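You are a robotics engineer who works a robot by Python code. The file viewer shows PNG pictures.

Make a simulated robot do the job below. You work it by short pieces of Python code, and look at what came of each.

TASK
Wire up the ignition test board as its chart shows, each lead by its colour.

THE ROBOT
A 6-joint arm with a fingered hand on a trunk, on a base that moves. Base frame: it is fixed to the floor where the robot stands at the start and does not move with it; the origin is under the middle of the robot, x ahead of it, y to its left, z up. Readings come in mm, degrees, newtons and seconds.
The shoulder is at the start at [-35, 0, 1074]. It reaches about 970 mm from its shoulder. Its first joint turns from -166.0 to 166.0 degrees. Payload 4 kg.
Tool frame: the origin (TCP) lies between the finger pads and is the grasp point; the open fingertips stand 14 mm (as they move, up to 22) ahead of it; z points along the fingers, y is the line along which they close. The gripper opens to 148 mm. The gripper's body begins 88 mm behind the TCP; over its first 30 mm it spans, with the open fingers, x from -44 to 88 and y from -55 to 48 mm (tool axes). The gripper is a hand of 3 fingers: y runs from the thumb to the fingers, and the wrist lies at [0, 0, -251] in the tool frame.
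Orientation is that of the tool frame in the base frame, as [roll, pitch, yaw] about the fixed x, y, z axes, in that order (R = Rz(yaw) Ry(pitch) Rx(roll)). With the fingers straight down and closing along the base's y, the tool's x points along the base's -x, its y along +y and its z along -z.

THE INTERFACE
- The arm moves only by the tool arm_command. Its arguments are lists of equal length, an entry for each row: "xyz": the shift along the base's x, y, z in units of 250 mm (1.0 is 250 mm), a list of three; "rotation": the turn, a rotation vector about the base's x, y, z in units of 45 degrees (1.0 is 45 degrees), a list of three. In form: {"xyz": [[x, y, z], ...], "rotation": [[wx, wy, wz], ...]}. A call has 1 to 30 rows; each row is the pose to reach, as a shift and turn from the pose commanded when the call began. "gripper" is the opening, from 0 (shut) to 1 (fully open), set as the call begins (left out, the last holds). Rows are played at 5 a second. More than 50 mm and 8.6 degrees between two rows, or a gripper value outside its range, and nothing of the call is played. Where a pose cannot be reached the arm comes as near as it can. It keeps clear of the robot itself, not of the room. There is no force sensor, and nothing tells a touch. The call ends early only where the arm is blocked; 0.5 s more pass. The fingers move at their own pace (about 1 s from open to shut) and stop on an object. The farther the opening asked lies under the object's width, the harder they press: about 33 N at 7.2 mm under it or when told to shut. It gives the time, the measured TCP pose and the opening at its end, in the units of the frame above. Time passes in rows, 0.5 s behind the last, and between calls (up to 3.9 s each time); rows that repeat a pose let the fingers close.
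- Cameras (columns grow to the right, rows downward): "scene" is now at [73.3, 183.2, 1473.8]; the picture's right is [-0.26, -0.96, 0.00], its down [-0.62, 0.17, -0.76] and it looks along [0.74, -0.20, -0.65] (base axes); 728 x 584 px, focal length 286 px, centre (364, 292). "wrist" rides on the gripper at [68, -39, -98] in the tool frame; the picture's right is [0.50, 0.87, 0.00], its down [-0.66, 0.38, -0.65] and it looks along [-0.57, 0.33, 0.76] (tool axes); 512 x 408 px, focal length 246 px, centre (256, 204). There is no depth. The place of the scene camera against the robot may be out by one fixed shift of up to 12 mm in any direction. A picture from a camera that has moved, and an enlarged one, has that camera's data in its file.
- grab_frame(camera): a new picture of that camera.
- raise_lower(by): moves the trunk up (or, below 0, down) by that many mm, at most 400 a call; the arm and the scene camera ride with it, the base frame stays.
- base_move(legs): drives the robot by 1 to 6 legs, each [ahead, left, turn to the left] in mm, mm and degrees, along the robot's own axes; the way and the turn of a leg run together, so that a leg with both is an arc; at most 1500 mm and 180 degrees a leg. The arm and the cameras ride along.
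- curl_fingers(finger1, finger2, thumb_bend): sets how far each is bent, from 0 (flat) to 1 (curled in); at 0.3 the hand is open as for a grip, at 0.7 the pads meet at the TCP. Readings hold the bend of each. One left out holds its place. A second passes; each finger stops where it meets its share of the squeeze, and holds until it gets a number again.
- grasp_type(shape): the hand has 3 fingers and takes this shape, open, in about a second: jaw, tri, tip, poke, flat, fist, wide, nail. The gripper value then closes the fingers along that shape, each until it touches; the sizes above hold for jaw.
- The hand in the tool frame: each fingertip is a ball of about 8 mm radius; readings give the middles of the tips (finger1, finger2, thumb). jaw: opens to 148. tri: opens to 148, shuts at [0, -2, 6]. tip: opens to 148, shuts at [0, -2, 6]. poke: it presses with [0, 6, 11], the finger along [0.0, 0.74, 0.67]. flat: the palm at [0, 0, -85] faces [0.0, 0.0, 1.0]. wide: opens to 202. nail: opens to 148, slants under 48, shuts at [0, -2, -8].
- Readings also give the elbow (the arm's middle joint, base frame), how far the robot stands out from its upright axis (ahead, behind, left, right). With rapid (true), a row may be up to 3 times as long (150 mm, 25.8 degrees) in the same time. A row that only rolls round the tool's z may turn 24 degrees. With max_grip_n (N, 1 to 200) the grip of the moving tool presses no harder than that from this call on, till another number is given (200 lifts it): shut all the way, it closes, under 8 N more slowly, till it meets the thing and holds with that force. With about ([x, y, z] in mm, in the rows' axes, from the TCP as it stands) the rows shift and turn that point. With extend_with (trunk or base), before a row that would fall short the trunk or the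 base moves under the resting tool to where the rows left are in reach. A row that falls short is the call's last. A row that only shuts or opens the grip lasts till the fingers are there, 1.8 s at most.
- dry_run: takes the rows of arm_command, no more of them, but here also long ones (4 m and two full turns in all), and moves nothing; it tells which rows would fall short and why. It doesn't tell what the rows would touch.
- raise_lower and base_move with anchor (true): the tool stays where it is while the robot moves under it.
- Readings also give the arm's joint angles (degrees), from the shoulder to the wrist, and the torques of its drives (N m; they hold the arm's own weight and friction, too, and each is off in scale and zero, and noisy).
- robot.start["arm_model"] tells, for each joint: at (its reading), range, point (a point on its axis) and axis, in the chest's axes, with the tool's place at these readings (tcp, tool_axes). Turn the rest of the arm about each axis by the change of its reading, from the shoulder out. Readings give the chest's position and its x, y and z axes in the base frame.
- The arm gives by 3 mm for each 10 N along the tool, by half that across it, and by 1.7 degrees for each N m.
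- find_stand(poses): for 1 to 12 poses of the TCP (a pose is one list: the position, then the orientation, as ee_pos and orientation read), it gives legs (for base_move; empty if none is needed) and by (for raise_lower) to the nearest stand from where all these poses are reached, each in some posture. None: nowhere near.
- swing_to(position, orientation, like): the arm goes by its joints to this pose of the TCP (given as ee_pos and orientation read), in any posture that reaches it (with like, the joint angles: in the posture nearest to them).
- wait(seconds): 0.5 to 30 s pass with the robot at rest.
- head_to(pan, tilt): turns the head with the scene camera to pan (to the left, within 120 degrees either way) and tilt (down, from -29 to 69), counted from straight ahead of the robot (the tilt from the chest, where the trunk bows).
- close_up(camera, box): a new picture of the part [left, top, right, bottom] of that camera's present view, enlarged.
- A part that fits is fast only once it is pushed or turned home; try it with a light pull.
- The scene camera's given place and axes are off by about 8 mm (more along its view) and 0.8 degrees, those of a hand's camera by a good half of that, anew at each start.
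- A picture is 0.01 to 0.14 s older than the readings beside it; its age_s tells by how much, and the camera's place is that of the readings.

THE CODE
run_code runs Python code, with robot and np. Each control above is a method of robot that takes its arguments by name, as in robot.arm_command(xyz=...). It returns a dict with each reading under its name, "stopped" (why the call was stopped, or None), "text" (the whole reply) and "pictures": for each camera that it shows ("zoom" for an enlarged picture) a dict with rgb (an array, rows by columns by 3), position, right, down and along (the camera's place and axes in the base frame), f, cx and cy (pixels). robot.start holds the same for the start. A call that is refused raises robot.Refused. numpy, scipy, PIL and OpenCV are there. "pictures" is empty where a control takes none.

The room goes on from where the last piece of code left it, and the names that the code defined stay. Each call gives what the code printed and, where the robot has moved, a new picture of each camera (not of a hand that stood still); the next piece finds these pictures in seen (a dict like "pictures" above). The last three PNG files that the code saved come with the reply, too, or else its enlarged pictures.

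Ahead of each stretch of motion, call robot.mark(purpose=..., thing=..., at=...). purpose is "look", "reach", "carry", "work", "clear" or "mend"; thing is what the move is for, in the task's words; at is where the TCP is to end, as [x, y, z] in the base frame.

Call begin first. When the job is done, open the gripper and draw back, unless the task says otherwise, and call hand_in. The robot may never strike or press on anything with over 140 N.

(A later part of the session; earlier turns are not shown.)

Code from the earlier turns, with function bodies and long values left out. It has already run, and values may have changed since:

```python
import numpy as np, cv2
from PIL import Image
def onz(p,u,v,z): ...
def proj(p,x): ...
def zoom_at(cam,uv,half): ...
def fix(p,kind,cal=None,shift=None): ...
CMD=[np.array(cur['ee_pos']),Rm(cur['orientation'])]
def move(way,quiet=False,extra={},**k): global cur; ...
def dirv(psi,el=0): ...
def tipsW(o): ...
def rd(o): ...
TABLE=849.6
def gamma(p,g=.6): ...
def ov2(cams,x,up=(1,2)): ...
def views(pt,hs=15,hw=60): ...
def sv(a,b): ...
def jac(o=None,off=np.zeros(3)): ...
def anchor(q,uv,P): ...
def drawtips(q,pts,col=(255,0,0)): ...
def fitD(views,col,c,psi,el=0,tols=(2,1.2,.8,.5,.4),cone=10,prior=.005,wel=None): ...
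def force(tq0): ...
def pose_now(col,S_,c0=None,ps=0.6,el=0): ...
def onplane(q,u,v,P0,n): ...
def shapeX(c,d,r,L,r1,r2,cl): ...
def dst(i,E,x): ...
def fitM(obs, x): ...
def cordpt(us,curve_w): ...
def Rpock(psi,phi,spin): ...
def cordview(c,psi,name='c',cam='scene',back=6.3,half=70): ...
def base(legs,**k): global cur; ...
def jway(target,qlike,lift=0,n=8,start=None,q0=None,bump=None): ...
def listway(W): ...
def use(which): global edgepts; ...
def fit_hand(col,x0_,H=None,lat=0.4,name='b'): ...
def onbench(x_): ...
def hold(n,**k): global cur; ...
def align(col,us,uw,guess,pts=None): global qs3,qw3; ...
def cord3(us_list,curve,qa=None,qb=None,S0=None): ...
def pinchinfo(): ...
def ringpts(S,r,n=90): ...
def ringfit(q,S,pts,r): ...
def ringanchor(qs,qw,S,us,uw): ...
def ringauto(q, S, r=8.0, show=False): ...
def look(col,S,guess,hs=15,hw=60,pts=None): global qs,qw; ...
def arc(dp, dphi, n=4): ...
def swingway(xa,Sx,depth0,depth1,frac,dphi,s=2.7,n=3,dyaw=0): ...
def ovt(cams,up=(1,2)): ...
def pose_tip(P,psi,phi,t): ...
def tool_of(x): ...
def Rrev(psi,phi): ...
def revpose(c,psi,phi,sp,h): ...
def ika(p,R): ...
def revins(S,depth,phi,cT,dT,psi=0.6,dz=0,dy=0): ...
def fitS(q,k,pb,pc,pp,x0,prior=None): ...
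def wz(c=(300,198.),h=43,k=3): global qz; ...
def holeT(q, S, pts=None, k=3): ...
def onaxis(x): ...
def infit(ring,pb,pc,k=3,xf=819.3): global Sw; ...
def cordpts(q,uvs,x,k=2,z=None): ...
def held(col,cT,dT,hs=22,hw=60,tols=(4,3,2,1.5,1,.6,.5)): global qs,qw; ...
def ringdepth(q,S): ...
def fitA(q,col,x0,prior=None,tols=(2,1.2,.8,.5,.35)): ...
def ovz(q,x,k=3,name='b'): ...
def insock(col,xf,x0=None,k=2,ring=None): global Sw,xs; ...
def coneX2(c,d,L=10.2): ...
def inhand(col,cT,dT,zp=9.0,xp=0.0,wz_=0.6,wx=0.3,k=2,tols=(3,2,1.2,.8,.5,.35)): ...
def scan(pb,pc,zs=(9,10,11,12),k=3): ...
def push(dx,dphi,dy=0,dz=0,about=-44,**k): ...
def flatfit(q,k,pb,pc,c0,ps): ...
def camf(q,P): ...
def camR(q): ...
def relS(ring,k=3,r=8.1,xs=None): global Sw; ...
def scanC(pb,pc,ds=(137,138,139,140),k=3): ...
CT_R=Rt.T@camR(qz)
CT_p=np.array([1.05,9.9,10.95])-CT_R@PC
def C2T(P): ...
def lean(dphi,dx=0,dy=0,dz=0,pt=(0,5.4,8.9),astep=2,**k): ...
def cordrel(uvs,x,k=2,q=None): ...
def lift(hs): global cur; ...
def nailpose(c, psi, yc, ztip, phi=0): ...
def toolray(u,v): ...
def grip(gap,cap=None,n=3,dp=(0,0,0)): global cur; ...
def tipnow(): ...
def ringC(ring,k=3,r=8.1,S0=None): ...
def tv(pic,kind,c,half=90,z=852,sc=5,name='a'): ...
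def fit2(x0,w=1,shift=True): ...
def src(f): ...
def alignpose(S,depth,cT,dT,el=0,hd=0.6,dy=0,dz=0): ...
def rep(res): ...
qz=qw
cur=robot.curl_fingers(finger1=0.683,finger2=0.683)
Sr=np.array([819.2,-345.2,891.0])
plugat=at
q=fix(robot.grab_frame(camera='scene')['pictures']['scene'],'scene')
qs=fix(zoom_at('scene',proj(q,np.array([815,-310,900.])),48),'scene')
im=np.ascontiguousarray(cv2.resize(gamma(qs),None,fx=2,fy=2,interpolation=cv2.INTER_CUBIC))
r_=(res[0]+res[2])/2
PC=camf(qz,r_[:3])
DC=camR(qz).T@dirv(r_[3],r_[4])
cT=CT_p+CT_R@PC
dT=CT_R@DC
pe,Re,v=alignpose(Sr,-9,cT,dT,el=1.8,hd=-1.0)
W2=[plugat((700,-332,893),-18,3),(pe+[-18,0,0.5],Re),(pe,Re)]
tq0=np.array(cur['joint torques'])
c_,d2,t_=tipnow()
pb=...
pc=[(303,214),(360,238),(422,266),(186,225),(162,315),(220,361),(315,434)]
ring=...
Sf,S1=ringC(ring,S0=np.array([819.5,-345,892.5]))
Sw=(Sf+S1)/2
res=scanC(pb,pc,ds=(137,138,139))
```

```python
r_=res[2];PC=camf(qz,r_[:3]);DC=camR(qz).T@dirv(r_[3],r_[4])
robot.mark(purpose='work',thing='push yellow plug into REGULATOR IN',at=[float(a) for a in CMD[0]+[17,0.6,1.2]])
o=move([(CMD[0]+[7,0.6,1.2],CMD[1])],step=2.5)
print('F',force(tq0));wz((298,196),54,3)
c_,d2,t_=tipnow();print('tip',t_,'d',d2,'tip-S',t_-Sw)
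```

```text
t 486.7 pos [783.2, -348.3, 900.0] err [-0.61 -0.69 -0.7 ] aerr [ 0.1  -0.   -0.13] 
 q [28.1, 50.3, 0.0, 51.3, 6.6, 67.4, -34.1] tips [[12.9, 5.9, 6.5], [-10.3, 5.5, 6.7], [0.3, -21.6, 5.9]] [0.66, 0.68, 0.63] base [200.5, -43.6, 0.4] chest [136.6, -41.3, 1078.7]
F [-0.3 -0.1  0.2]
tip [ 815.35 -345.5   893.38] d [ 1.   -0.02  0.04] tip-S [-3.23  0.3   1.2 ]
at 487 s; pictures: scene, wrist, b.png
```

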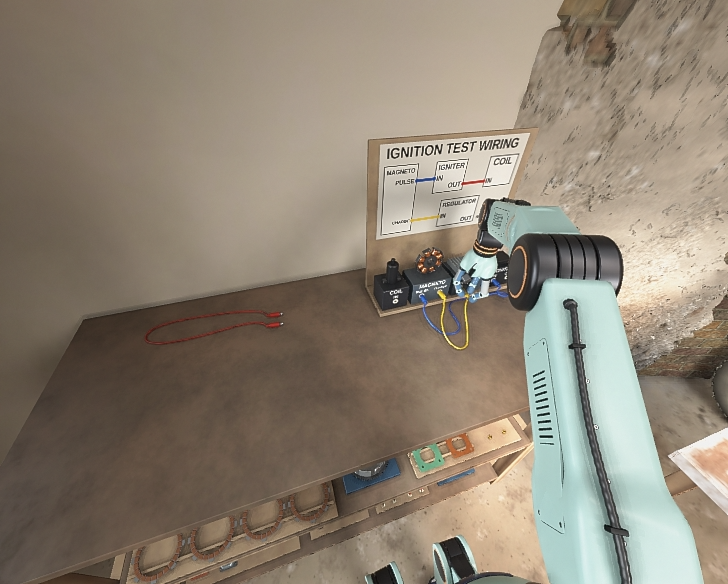

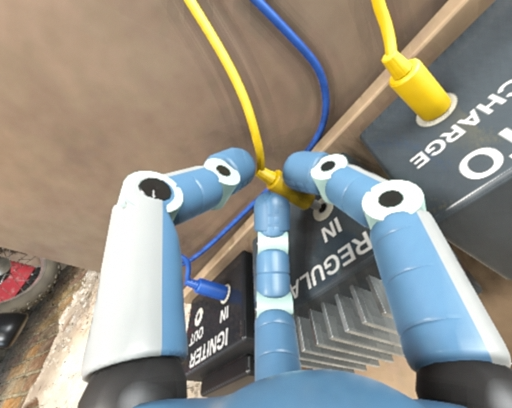

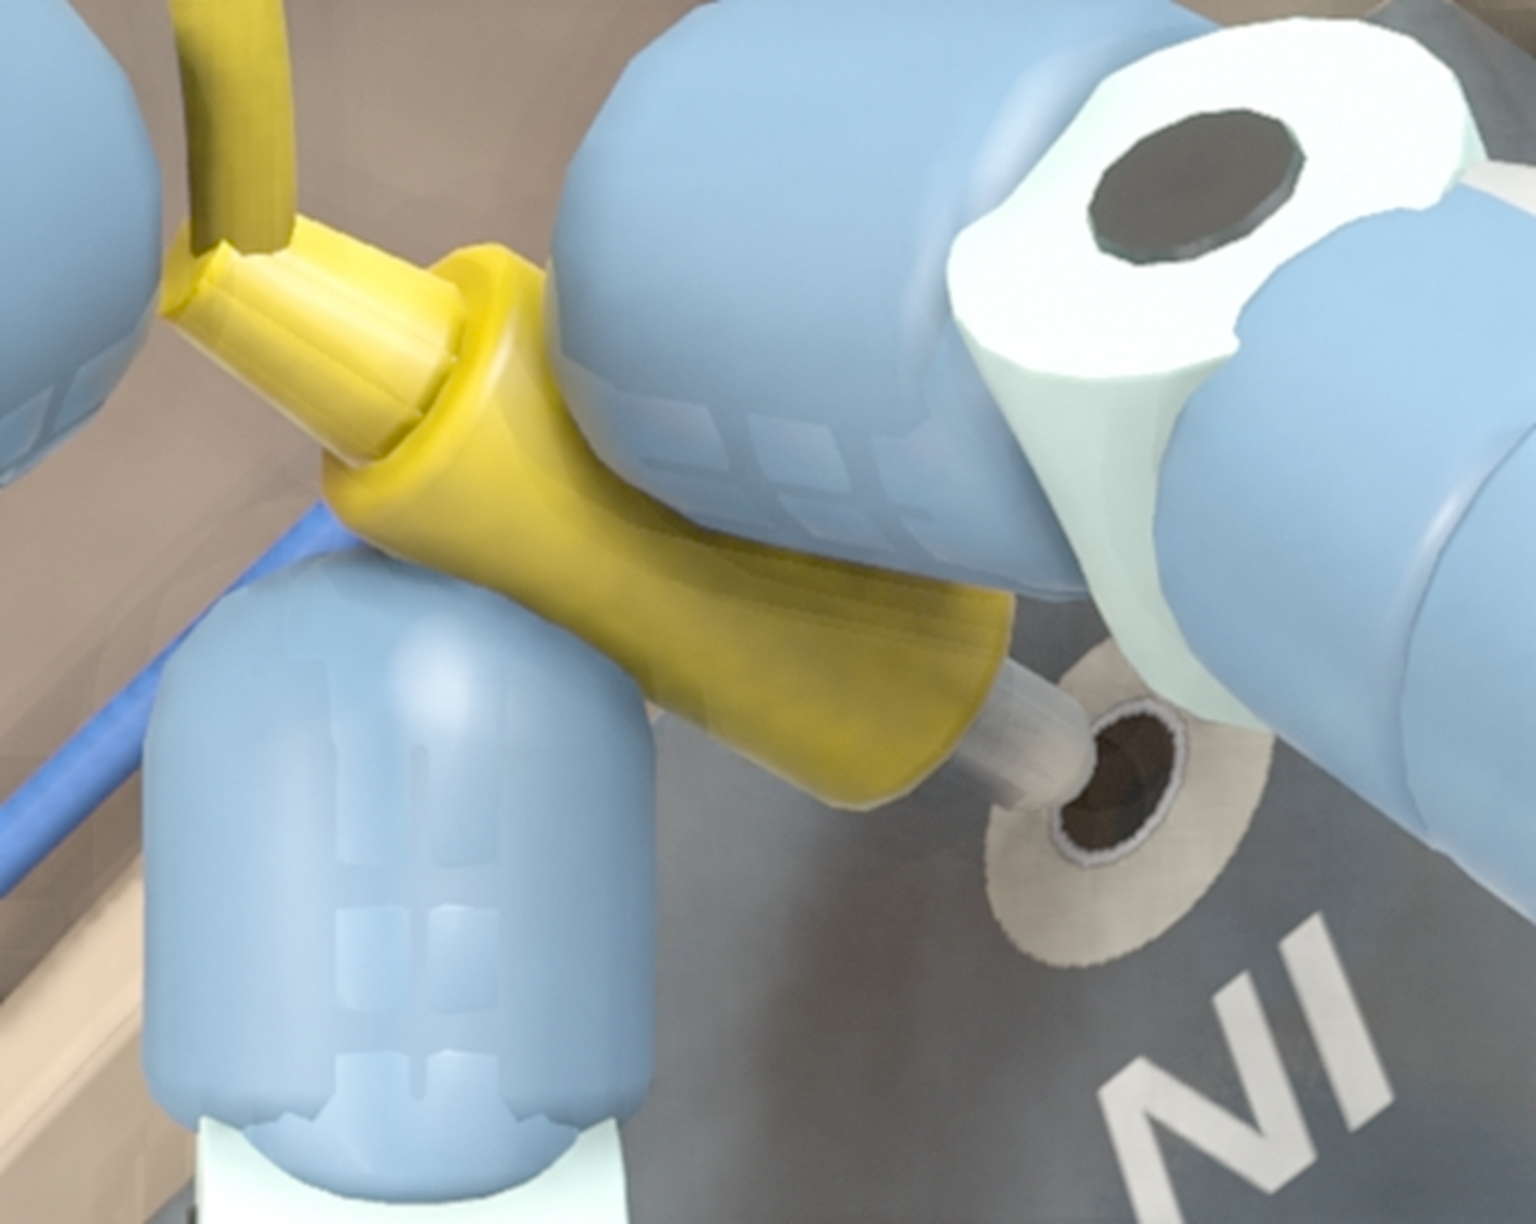

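```python
ring=[(1110,639),(1080,660),(1060,684),(991,810),(985,870),(998,920),(1030,955),(1080,968),(1135,953),(1195,905),(1240,840),(1268,775),(1274,738)]
Sf,S1=ringC(ring,S0=Sw+[0,0,1])
print('tip-S old depth',t_-S1,'free',t_-Sf)
Sw=(Sf+S1)/2
for s in (0,2,4): print(s,proj(qz,t_+s*dirv(.6))*3)
print(proj(qz,Sw)*3)
```

```text
ring free [ 818.26 -345.11  892.82] 0.37 cam [ 40.27   2.68 148.05] | on old depth [ 818.39 -345.18  892.68] cam [ 40.33   2.69 148.24]
tip-S old depth [-3.04 -0.32  0.71] free [-2.91 -0.4   0.57]
0 [1070.98  776.86]
2 [1105.3   795.32]
4 [1139.24  813.59]
[1123.76  789.18]
at 487 s; pictures: none, as the robot has not moved
```

```python
o=move([(CMD[0]+[1.5,0.3,-0.6],CMD[1]),(CMD[0]+[5,0.35,-0.7],CMD[1])],step=1.8)
print('F',force(tq0));wz((292,196),54,3)
```

```text
t 487.8 pos [788.0, -348.2, 900.6] err [-0.81 -0.94  0.6 ] aerr [ 0.1  -0.   -0.13] 
 q [27.8, 51.4, 0.0, 49.2, 6.5, 68.4, -33.7] tips [[9.5, 5.0, 6.7], [-10.3, 5.5, 6.7], [0.3, -21.6, 5.9]] [0.68, 0.68, 0.63] base [200.5, -43.6, 0.4] chest [136.6, -41.3, 1078.7]
F [0.3 0.3 0.2]
at 488 s; pictures: scene, wrist, b.png
```

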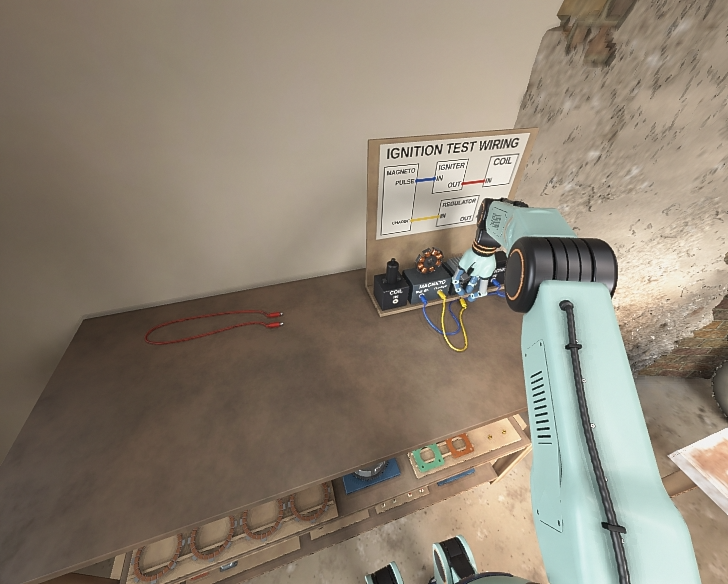

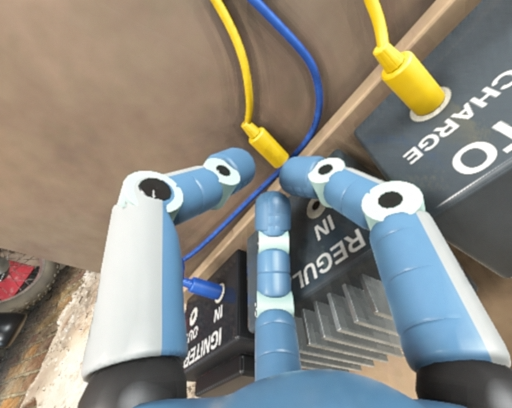

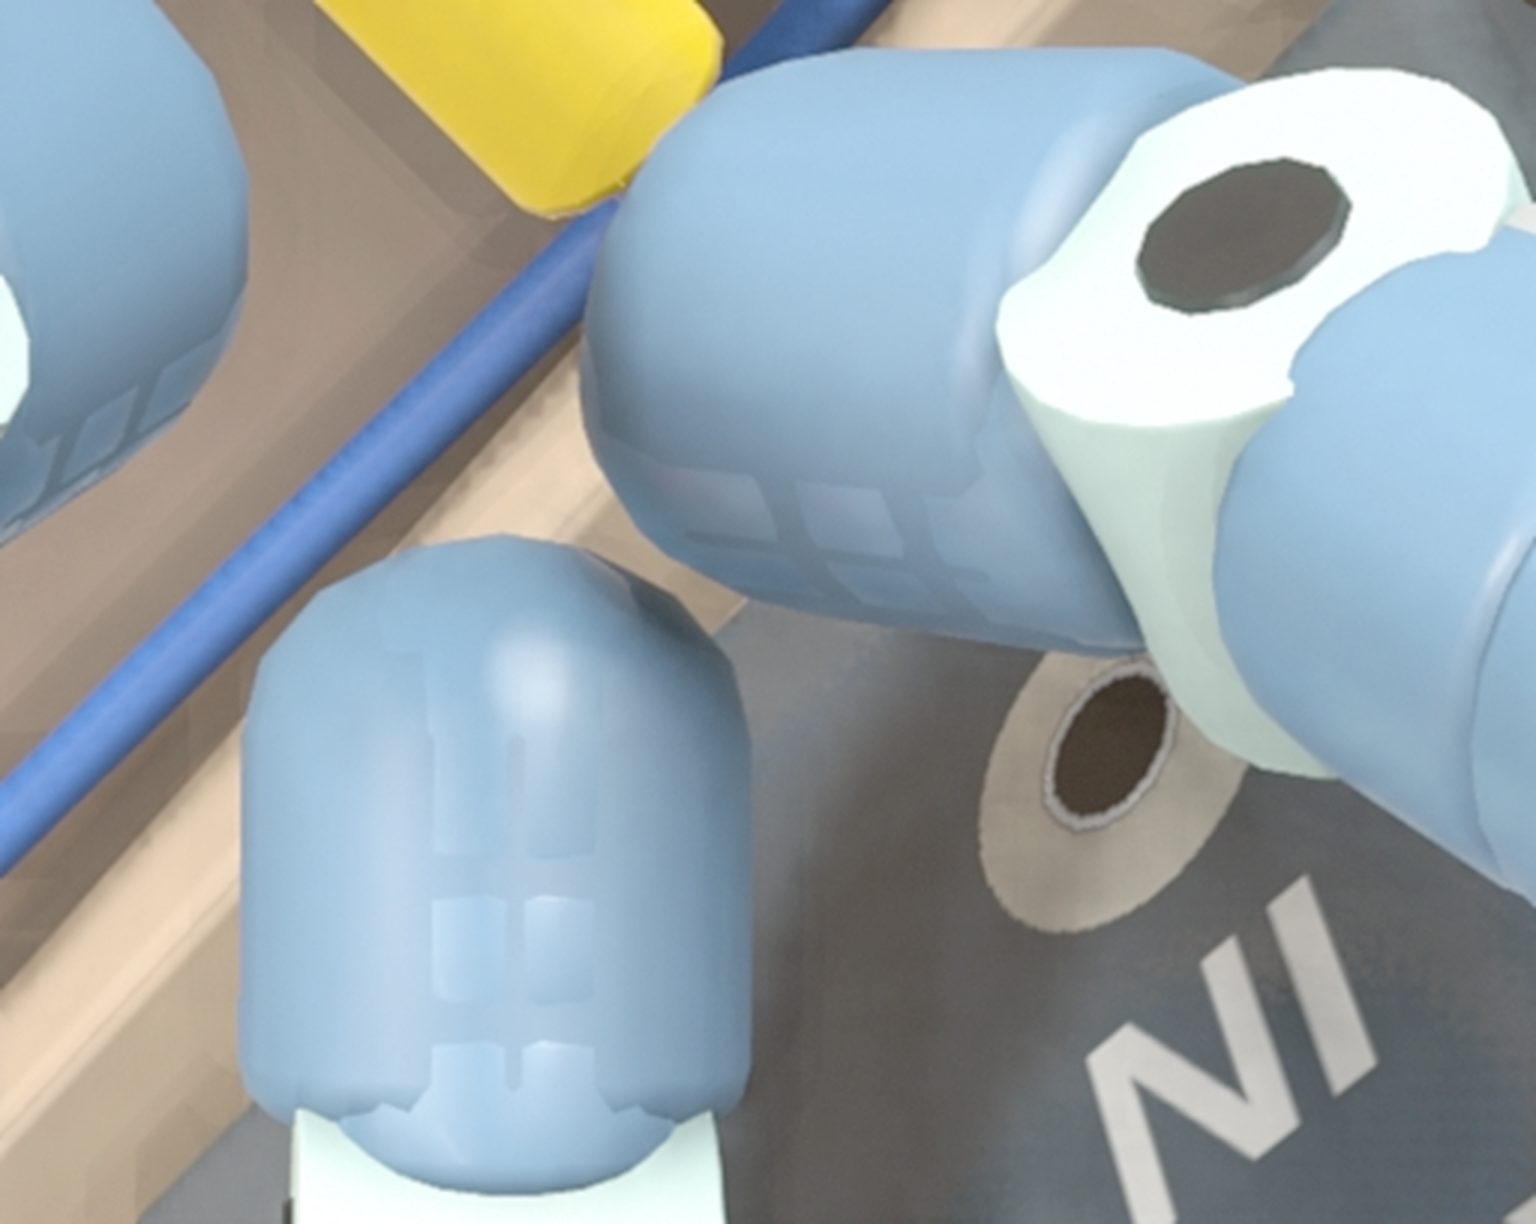

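```python
qs,qw=views(np.array([782,-340,858.]),30,85);sv(qs,qw)
print(tipsW(cur))
```

```text
[[ 792.62 -338.31  894.19]
 [ 794.6  -358.02  894.18]
 [ 766.77 -349.48  893.58]]
at 488 s; pictures: a.png, b.png
```

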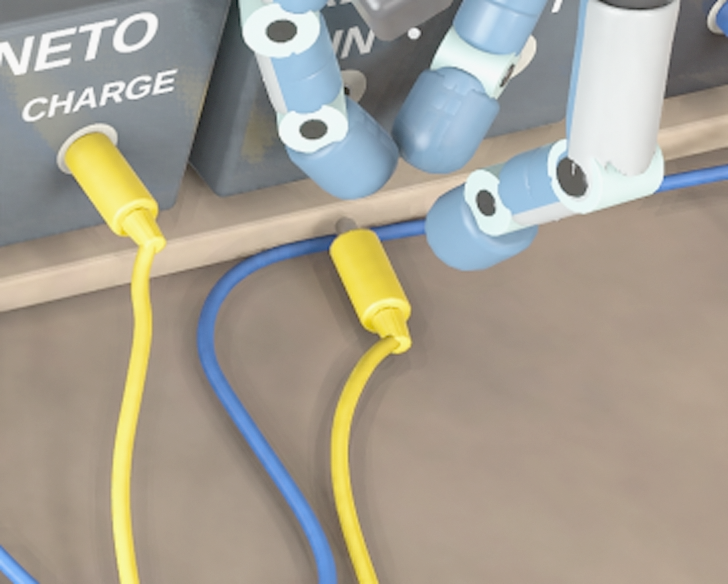

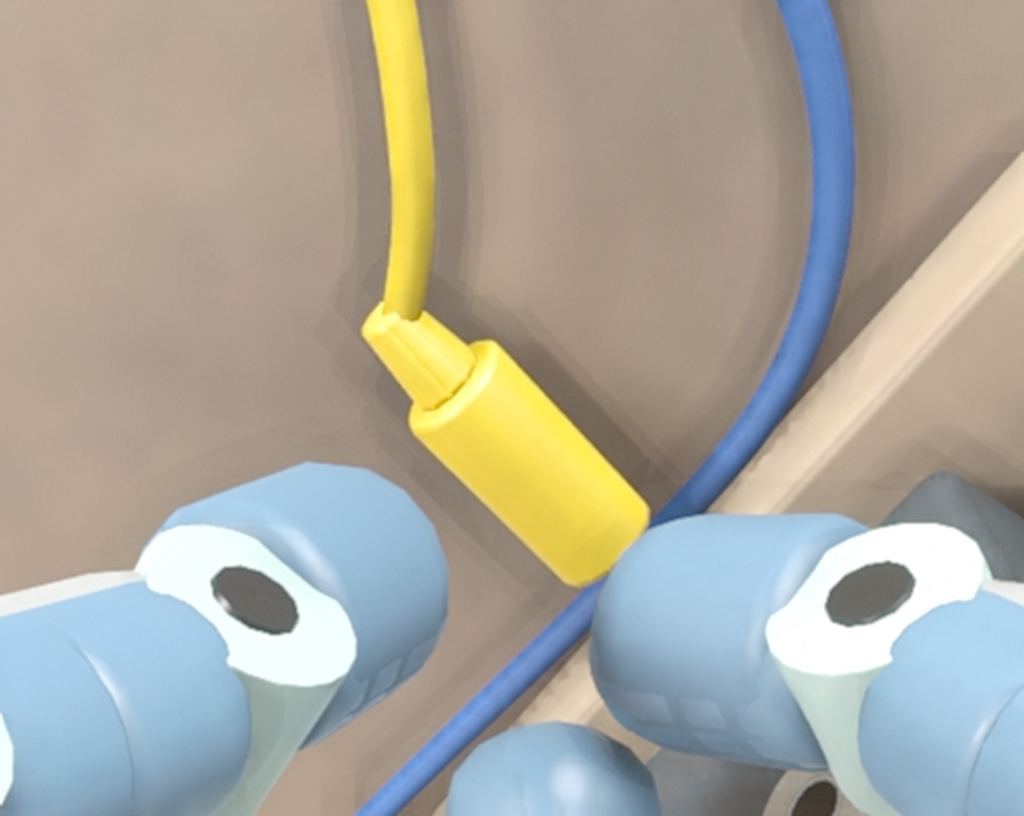

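```python
r=fitD([qw,qs],'yellow',np.array([783,-340,858.]),-10,10,tols=(8,5,3,2,1,.6,.4));print(r)
xp=r[0];ov2([qs,qw],xp)
print('tip',xp[:3]+22.2*dirv(xp[3],xp[4]),'tail',xp[:3]-23.2*dirv(xp[3],xp[4]))
print(fitD([qw],'yellow',xp[:3],xp[3],xp[4]));print(fitD([qs],'yellow',xp[:3],xp[3],xp[4]))
# blue cord along the ledge
for uv in [(250,264),(300,249),(400,231),(690,179),(207,330),(230,410),(300,505)]:
    print(uv,onz(qs,*uv,852).round(1))
for uv in [(700,495),(790,385),(832,250),(825,100),(560,635),(470,720)]:
    print('w',uv,onz(qw,uv[0]/2,uv[1]/2,852).round(1))
```

```text
(array([ 786.86, -343.83,  858.52,  -10.14,    9.24]), 0.15, [300, 162])
tip [ 808.43 -347.68  862.08] tail [ 764.31 -339.8   854.79]
(array([ 786.75, -343.7 ,  858.91,   -8.25,   16.04]), 0.14, [314])
(array([ 777.09, -336.36,  867.11,  -13.23,    0.02]), 0.09, [280])
(250, 264) [ 804.4 -322.2  852. ]
(300, 249) [ 805.8 -337.6  852. ]
(400, 231) [ 804.5 -366.2  852. ]
(690, 179) [ 800.5 -451.2  852. ]
(207, 330) [ 786.  -299.3  852. ]
(230, 410) [ 759.4 -290.5  852. ]
(300, 505) [ 726.6 -290.4  852. ]
w (700, 495) [ 808.3 -339.1  852. ]
w (790, 385) [ 807.5 -323.5  852. ]
w (832, 250) [ 800.8 -310.4  852. ]
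w (825, 100) [ 790.  -300.4  852. ]
w (560, 635) [ 807.  -363.2  852. ]
w (470, 720) [ 805.5 -380.   852. ]
at 488 s; pictures: a.png, b.png
```

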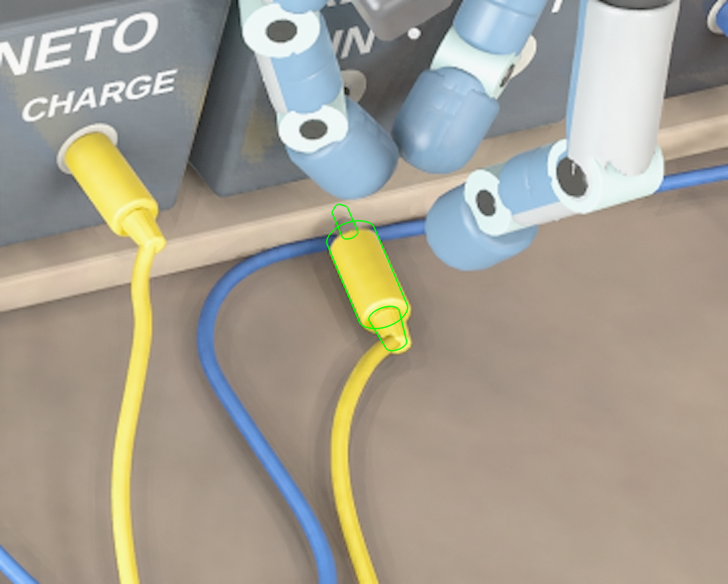

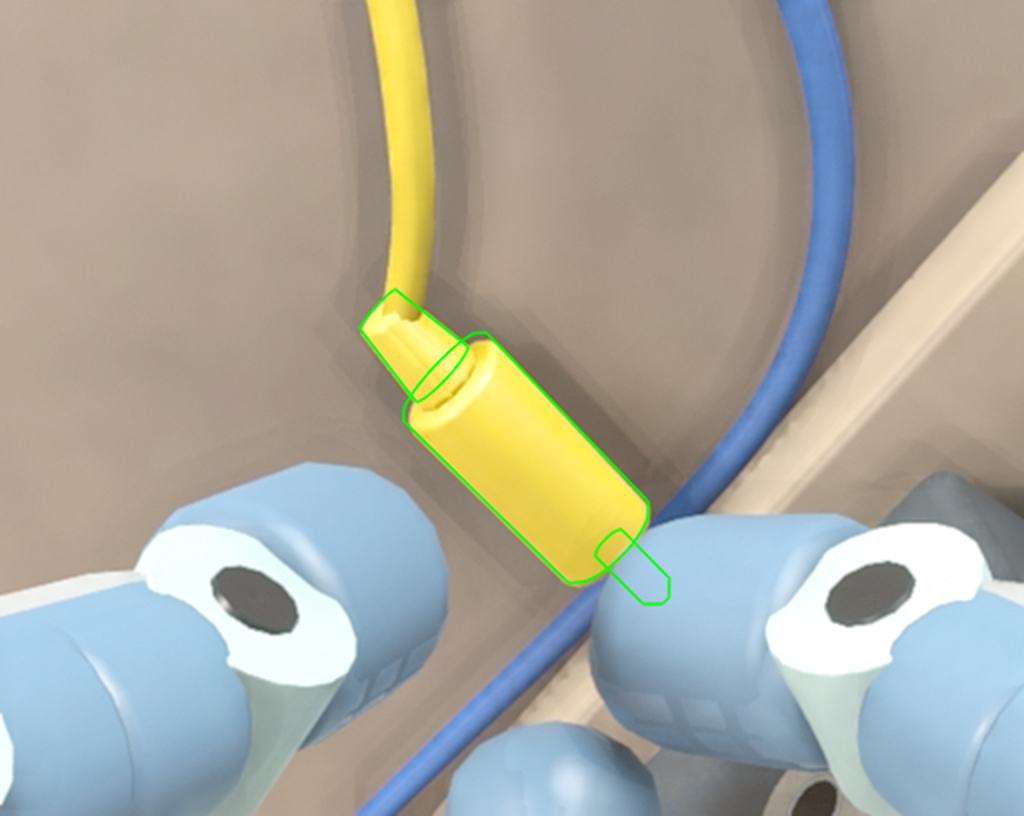

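```python
qs,qw=views(np.array([784,-343,857.]),13,45)
Image.fromarray(gamma(qs)).resize((1456,1168),Image.LANCZOS).save('a.png');Image.fromarray(gamma(qw)).resize((1536,1224),Image.LANCZOS).save('b.png')
```

```text
at 488 s; pictures: a.png, b.png
```

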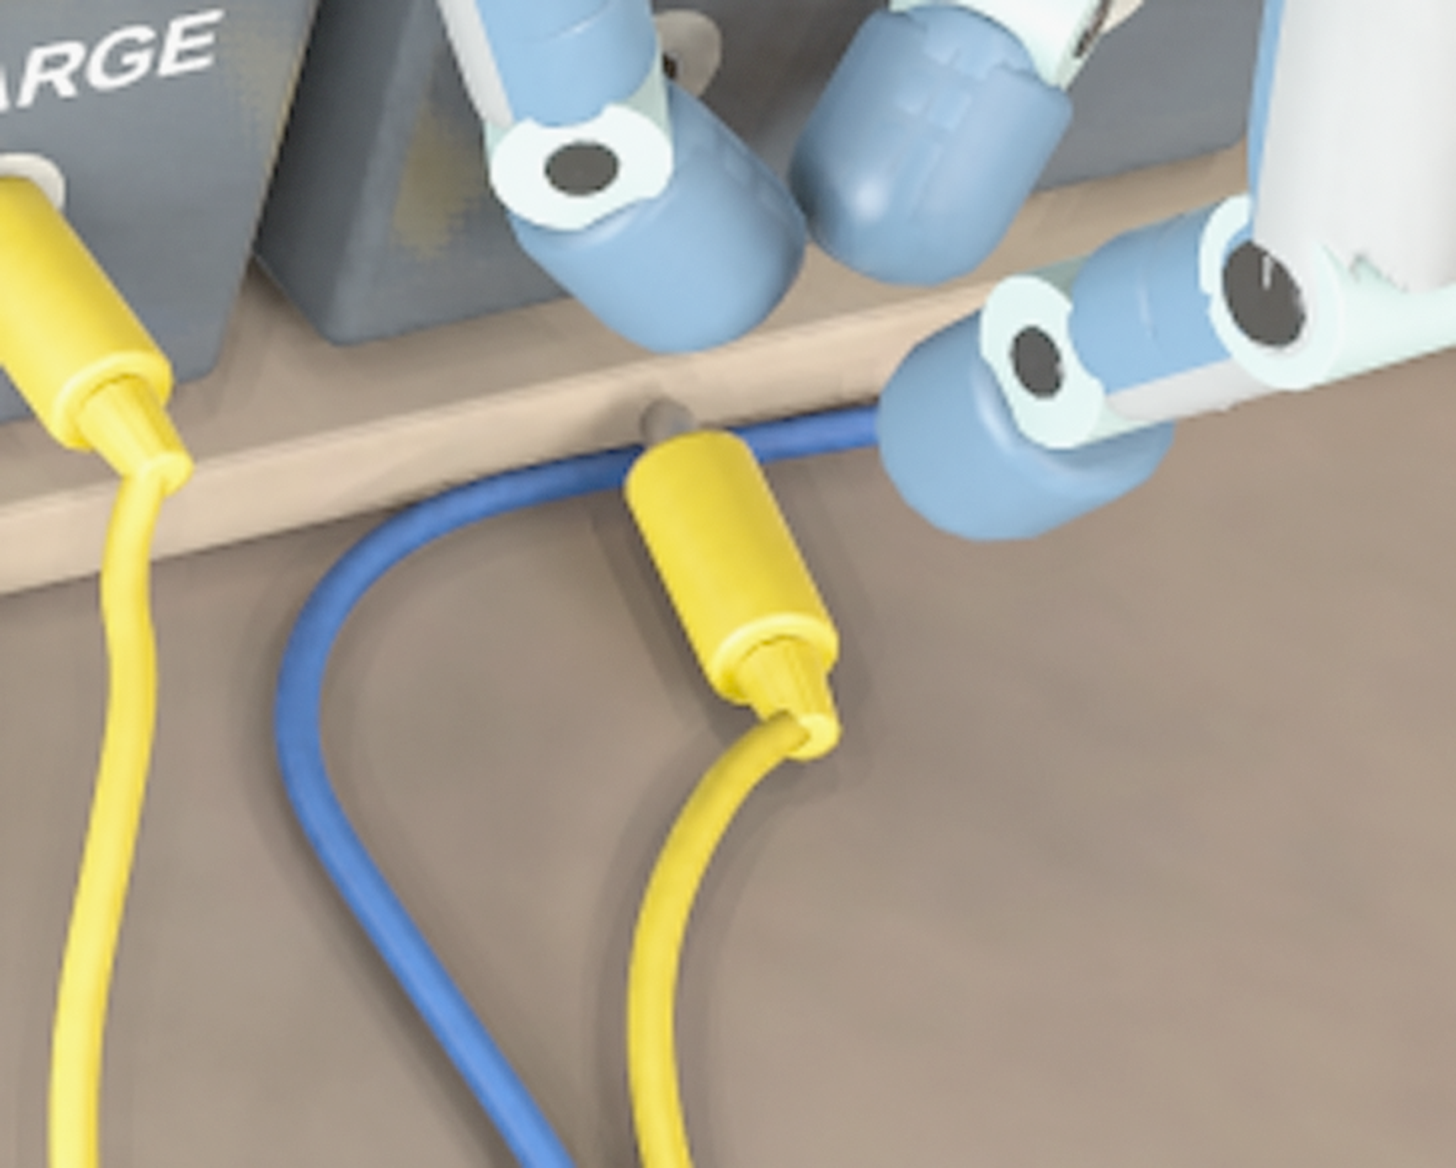

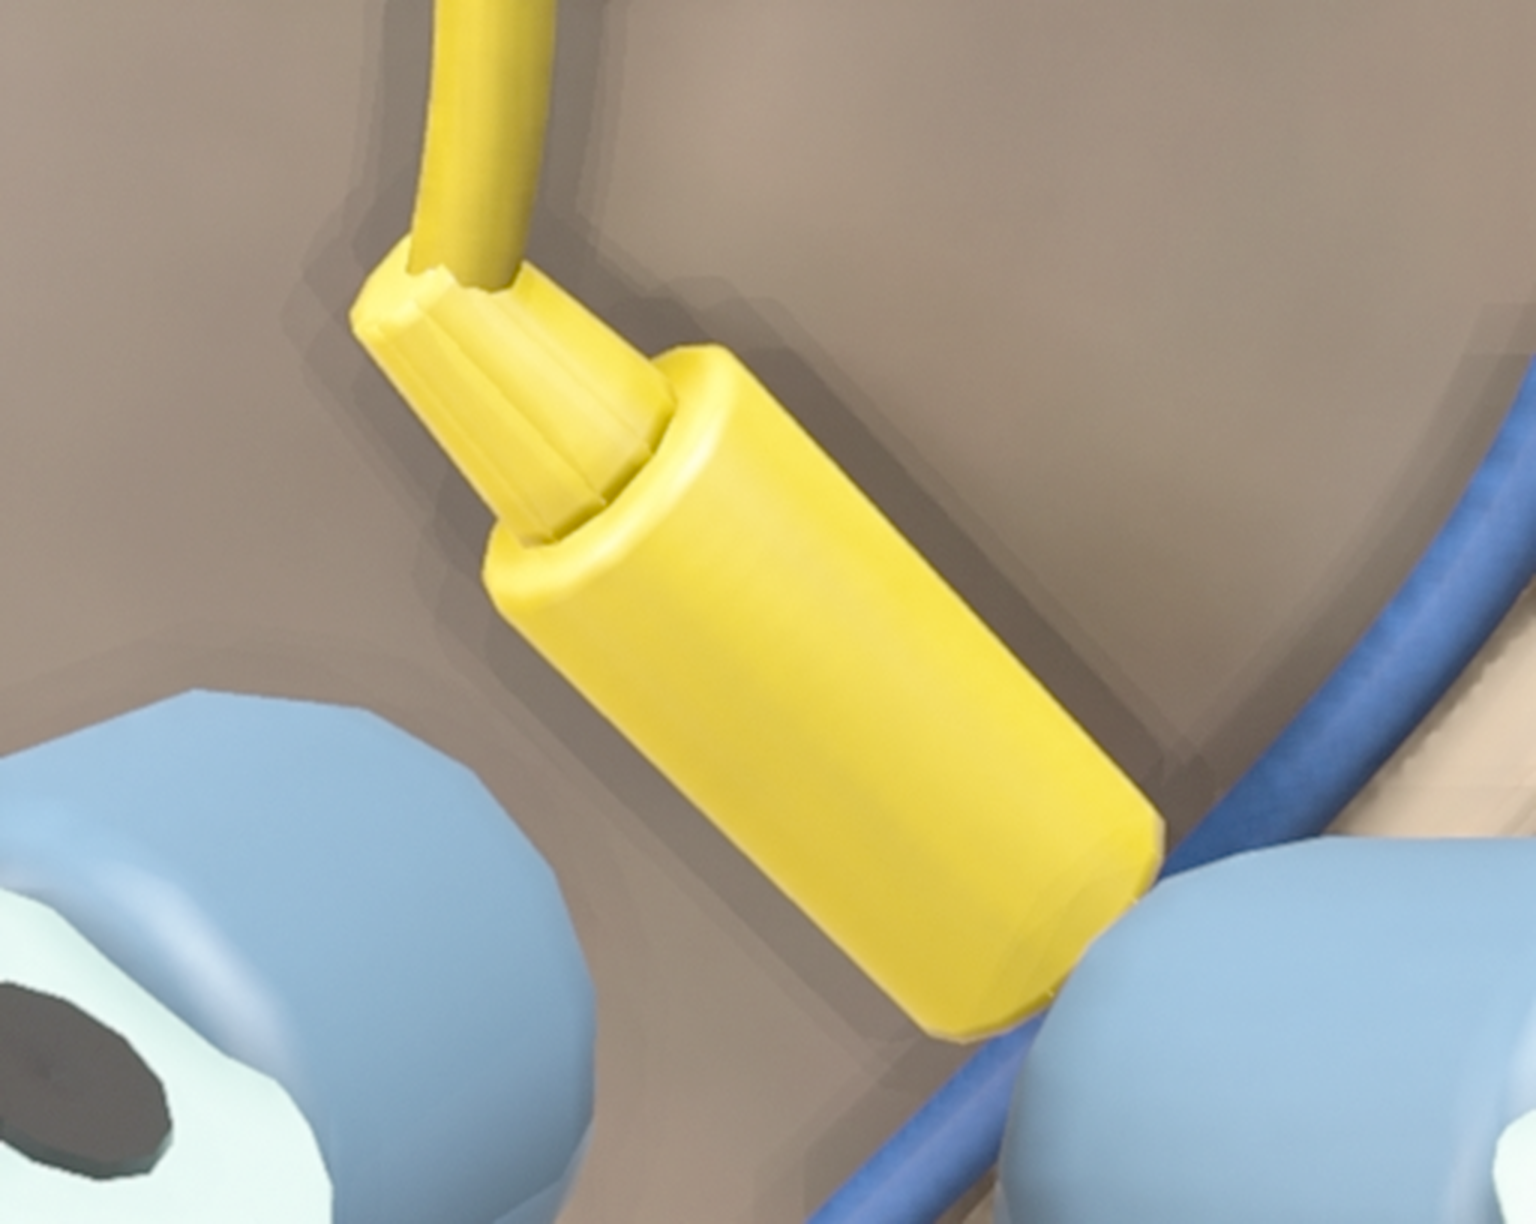

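```python
pb=[(652,358),(685,347),(722,347),(800,429),(950,591),(1100,753),(1163,820),(1164,855),(1140,900),(1052,995),(1000,1033),(960,1043),(928,1033),(800,908),(650,761),(500,612),(483,578),(487,540)]
pc=[(526,263),(590,311),(645,355),(408,238),(375,268),(350,315),(358,340),(420,418),(492,510)]
qz=qw;x0=np.array([786,-343,856,-12,0.])
res=scanC(pb,pc,ds=(164,166,168,170));rep(res)
xs,fu=fitS(qs,2,[(625,490),(635,460),(680,434),(735,434),(790,535),(836,630),(835,665),(720,692),(670,590),(628,505)],[(840,725),(835,748),(810,759),(828,690)],[],x0,prior=lambda x:[(x[2]-856.2)*1.5]);print('scene',xs,fu.round(1))
```

```text
None [-13.63  -0.49] 0.123 cam [  8.46 -35.33 157.06] tool [ 4.04 -3.12 42.56] cone end [ 11.23 -25.13  41.15] tip-S [ -9.24  -4.16 -34.05]
164 [-9.89 11.65] 0.296 cam [  8.67 -36.94 163.52] tool [ 1.55 -1.45 48.52] cone end [  7.18 -23.68  51.99] tip-S [ -7.21  -5.   -35.23]
166 [-9.76 12.1 ] 0.418 cam [  8.71 -37.37 165.26] tool [ 0.88 -1.01 50.12] cone end [  6.45 -23.23  53.76] tip-S [ -6.66  -5.57 -36.63]
168 [-9.68 12.41] 0.548 cam [  8.75 -37.79 166.98] tool [ 0.21 -0.57 51.7 ] cone end [  5.74 -22.78  55.47] tip-S [ -6.11  -6.17 -38.06]
170 [-9.58 12.68] 0.684 cam [  8.81 -38.21 168.69] tool [-0.45 -0.12 53.27] cone end [  5.04 -22.32  57.14] tip-S [ -5.54  -6.75 -39.5 ]
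[ 787.51 -344.07  858.89] yaw -18.1 pitch down 3.5
[ 789.69 -346.41  853.04] yaw -14.2 pitch down -8.6
[ 790.27 -347.04  851.47] yaw -14.1 pitch down -9.0
[ 790.84 -347.67  849.92] yaw -14.0 pitch down -9.4
[ 791.43 -348.29  848.37] yaw -13.9 pitch down -9.6
scene [ 786.84 -345.32  856.2   -11.98    2.12] [-0.   0.2 -0.1  0.1  0.   0.1  0.3 -0.  -0.   0.2 -0.  -0.  -0.1 -0.2
  0. ]
at 488 s; pictures: none, as the robot has not moved
```

```python
yB=np.array([787.5,-344.8,856.2,-12.5,0])
robot.mark(purpose='mend',thing='yellow lead, second plug: pick it up again',at=[776.,-342.,865.])
o=move([(CMD[0]+[-14,1,0],Rrev(0,4))],step=10,astep=4,quiet=True)
o=move([(np.array([762,-340,893.]),Rrev(-12,5))],step=3,astep=3,extra={'gripper':46/148});rd(cur)
cur=robot.curl_fingers(finger1=0.638,finger2=0.638);rd(cur)
p,R=revpose(yB,-12.5,5,-4.5,17.5)
o=move([(p,R)],step=3.5,astep=3);rd(cur);print(tipsW(cur)-[0,0,TABLE])
tq0=np.array(cur['joint torques'])
wz((288,186),54,3)
```

```text
t 490.5 pos [761.9, -339.1, 893.4] err [-0.1  0.9  0.4] aerr [-0.1   0.02 -0.1 ] 
 q [28.1, 44.3, 0.0, 64.7, 6.9, 57.8, -18.7] tips [[25.7, 15.2, -8.8], [-26.9, 14.7, -7.9], [-0.3, -30.4, -7.9]] [0.61, 0.61, 0.5] base [200.5, -43.6, 0.4] chest [136.6, -41.3, 1078.7]
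490.5 [0.61, 0.61, 0.5] [[25.7, 15.2, -8.8], [-26.9, 14.7, -7.9], [-0.3, -30.4, -7.9]]
491.7 [0.64, 0.65, 0.5] [[21.0, 12.4, -4.8], [-20.4, 11.6, -5.2], [-0.3, -30.4, -7.9]]
t 493.8 pos [774.3, -342.3, 873.3] err [-0.81 -0.25  0.89] aerr [ 0.02  0.1  -0.1 ] 
 q [27.6, 48.0, 0.0, 60.7, 6.6, 58.0, -17.5] tips [[15.5, 9.0, 3.0], [-14.4, 8.7, 3.2], [1.0, -29.9, -6.7]] [0.66, 0.66, 0.46] base [200.5, -43.6, 0.4] chest [136.7, -41.3, 1078.7]
493.8 [0.66, 0.66, 0.46] [[15.5, 9.0, 3.0], [-14.4, 8.7, 3.2], [1.0, -29.9, -6.7]]
[[ 786.68 -329.19   21.48]
 [ 779.88 -358.3    21.25]
 [ 744.89 -334.7    27.82]]
at 494 s; pictures: scene, wrist, b.png
```

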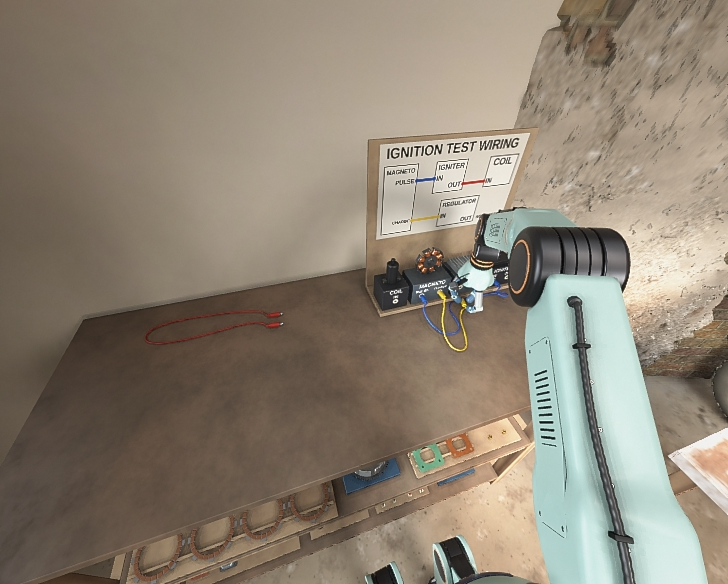

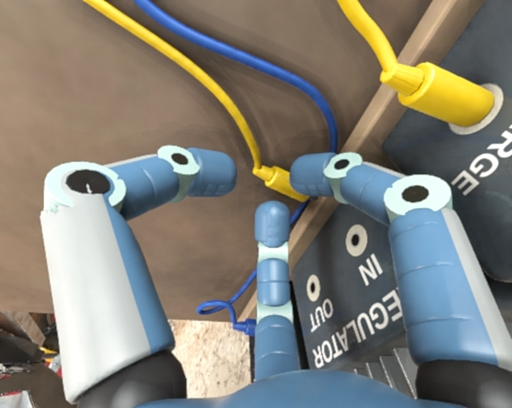

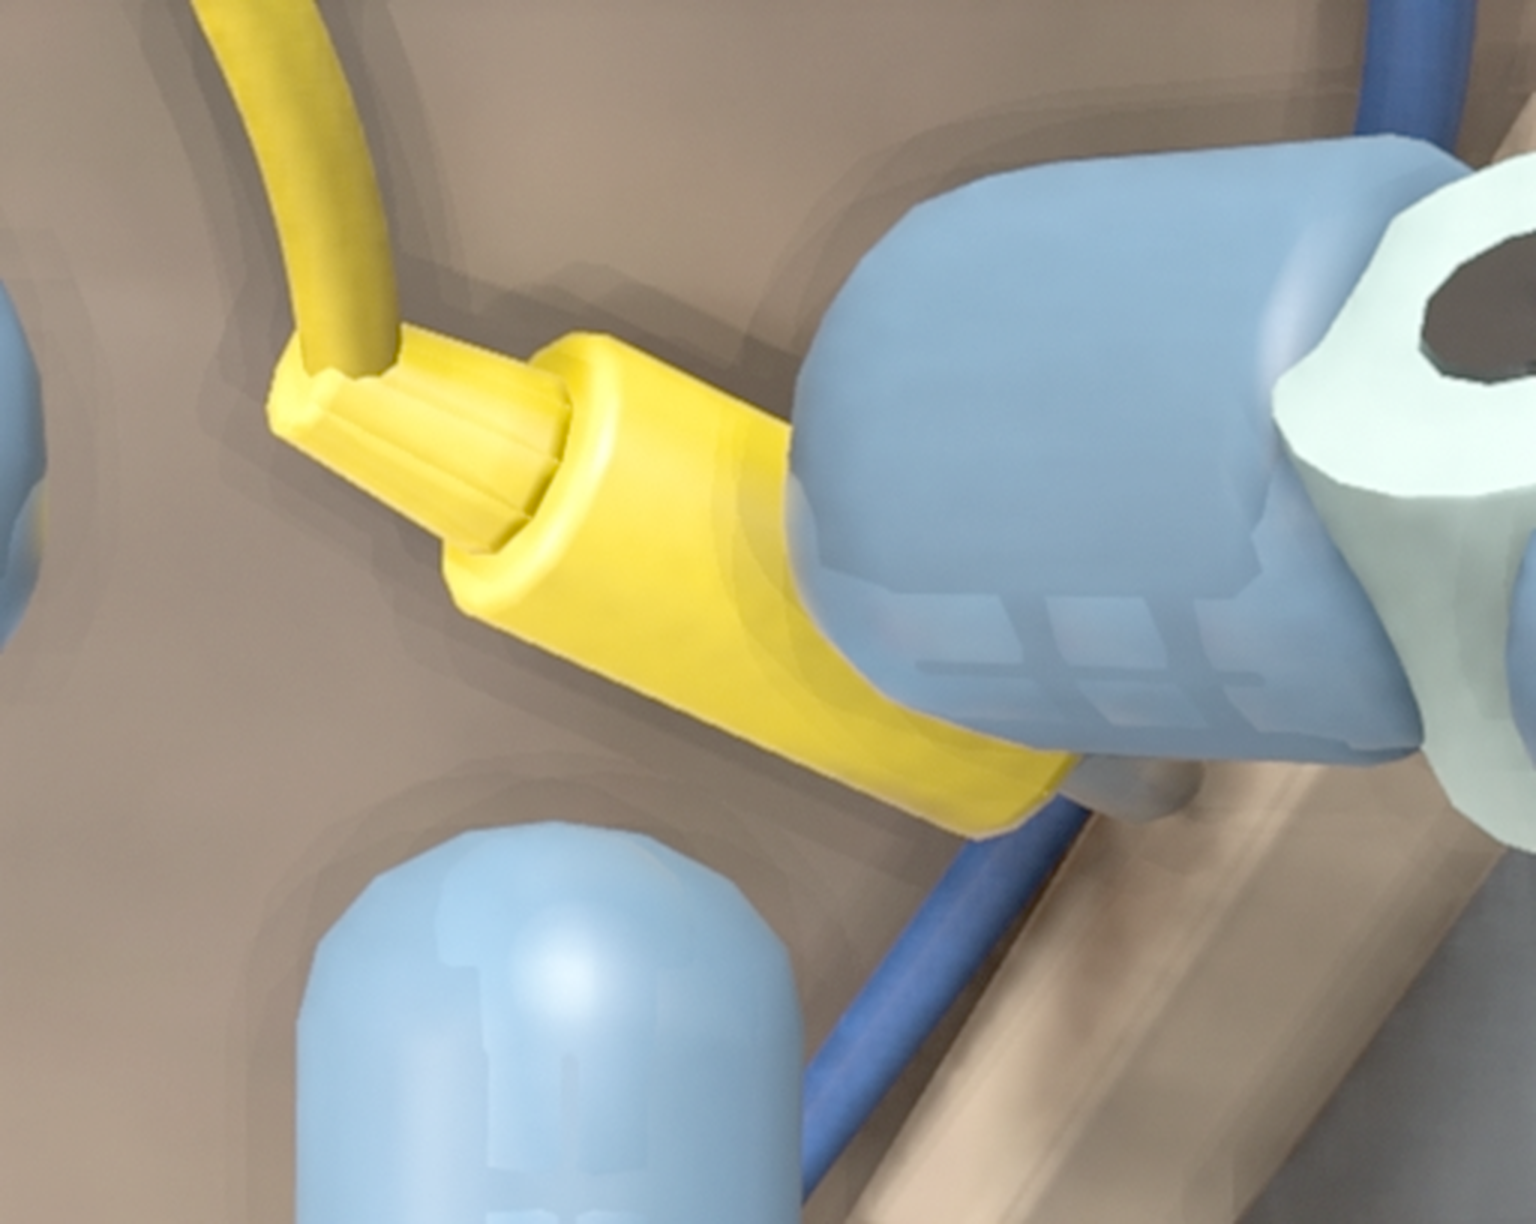

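```python
cur=robot.wait(seconds=1.5);rd(cur);print(tipsW(cur)-[0,0,TABLE],force(tq0))
pb=[(530,358),(565,335),(605,335),(700,382),(785,424),(443,545),(445,580),(465,613),(600,673),(750,740),(900,806),(965,836),(1000,833),(1040,803),(1075,765)]
pc=[(403,323),(460,341),(522,362),(297,333),(275,370),(267,408),(275,432),(350,479),(435,532)]
x0=yB.copy();res=scanC(pb,pc,ds=(141,142,143,144,145));rep(res)
wz((288,186),54,3)
```

```text
495.3 [0.63, 0.63, 0.43] [[18.2, 11.1, 4.6], [-18.0, 10.2, 6.5], [-0.1, -30.2, -7.9]]
[[ 789.35 -327.14   20.06]
 [ 780.73 -362.3    18.1 ]
 [ 744.15 -335.79   28.99]] [ 0.1 -0.2 -0.2]
None [-14.53  -1.42] 0.069 cam [ 19.15 -11.27 143.04] tool [ 1.66 10.85 16.31] cone end [  2.48 -12.19  13.71] tip-S [ -9.31  -3.79 -34.9 ]
141 [-15.74  -3.82] 0.089 cam [ 18.94 -11.12 141.04] tool [ 2.57 10.07 14.69] cone end [  3.88 -12.82  11.13] tip-S [-10.17  -3.14 -34.29]
142 [-15.17  -2.68] 0.074 cam [ 19.04 -11.19 142.02] tool [ 2.12 10.45 15.49] cone end [  3.2  -12.51  12.38] tip-S [ -9.75  -3.47 -34.61]
143 [-14.55  -1.47] 0.067 cam [ 19.15 -11.27 143.  ] tool [ 1.68 10.83 16.28] cone end [  2.51 -12.2   13.66] tip-S [ -9.33  -3.78 -34.89]
144 [-13.85  -0.14] 0.073 cam [ 19.26 -11.35 143.98] tool [ 1.24 11.22 17.08] cone end [  1.78 -11.88  14.99] tip-S [ -8.91  -4.05 -35.14]
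145 [-13.13   1.23] 0.09 cam [ 19.36 -11.43 144.95] tool [ 0.79 11.59 17.87] cone end [  1.05 -11.55  16.33] tip-S [ -8.51  -4.31 -35.36]
[ 787.53 -343.37  858.39] yaw -2.0 pitch down 6.5
[ 786.83 -342.28  859.94] yaw -3.3 pitch down 8.8
[ 787.17 -342.82  859.18] yaw -2.7 pitch down 7.7
[ 787.52 -343.35  858.42] yaw -2.1 pitch down 6.5
[ 787.86 -343.88  857.66] yaw -1.4 pitch down 5.2
[ 788.2  -344.41  856.91] yaw -0.6 pitch down 3.8
at 495 s; pictures: scene, wrist, b.png
```

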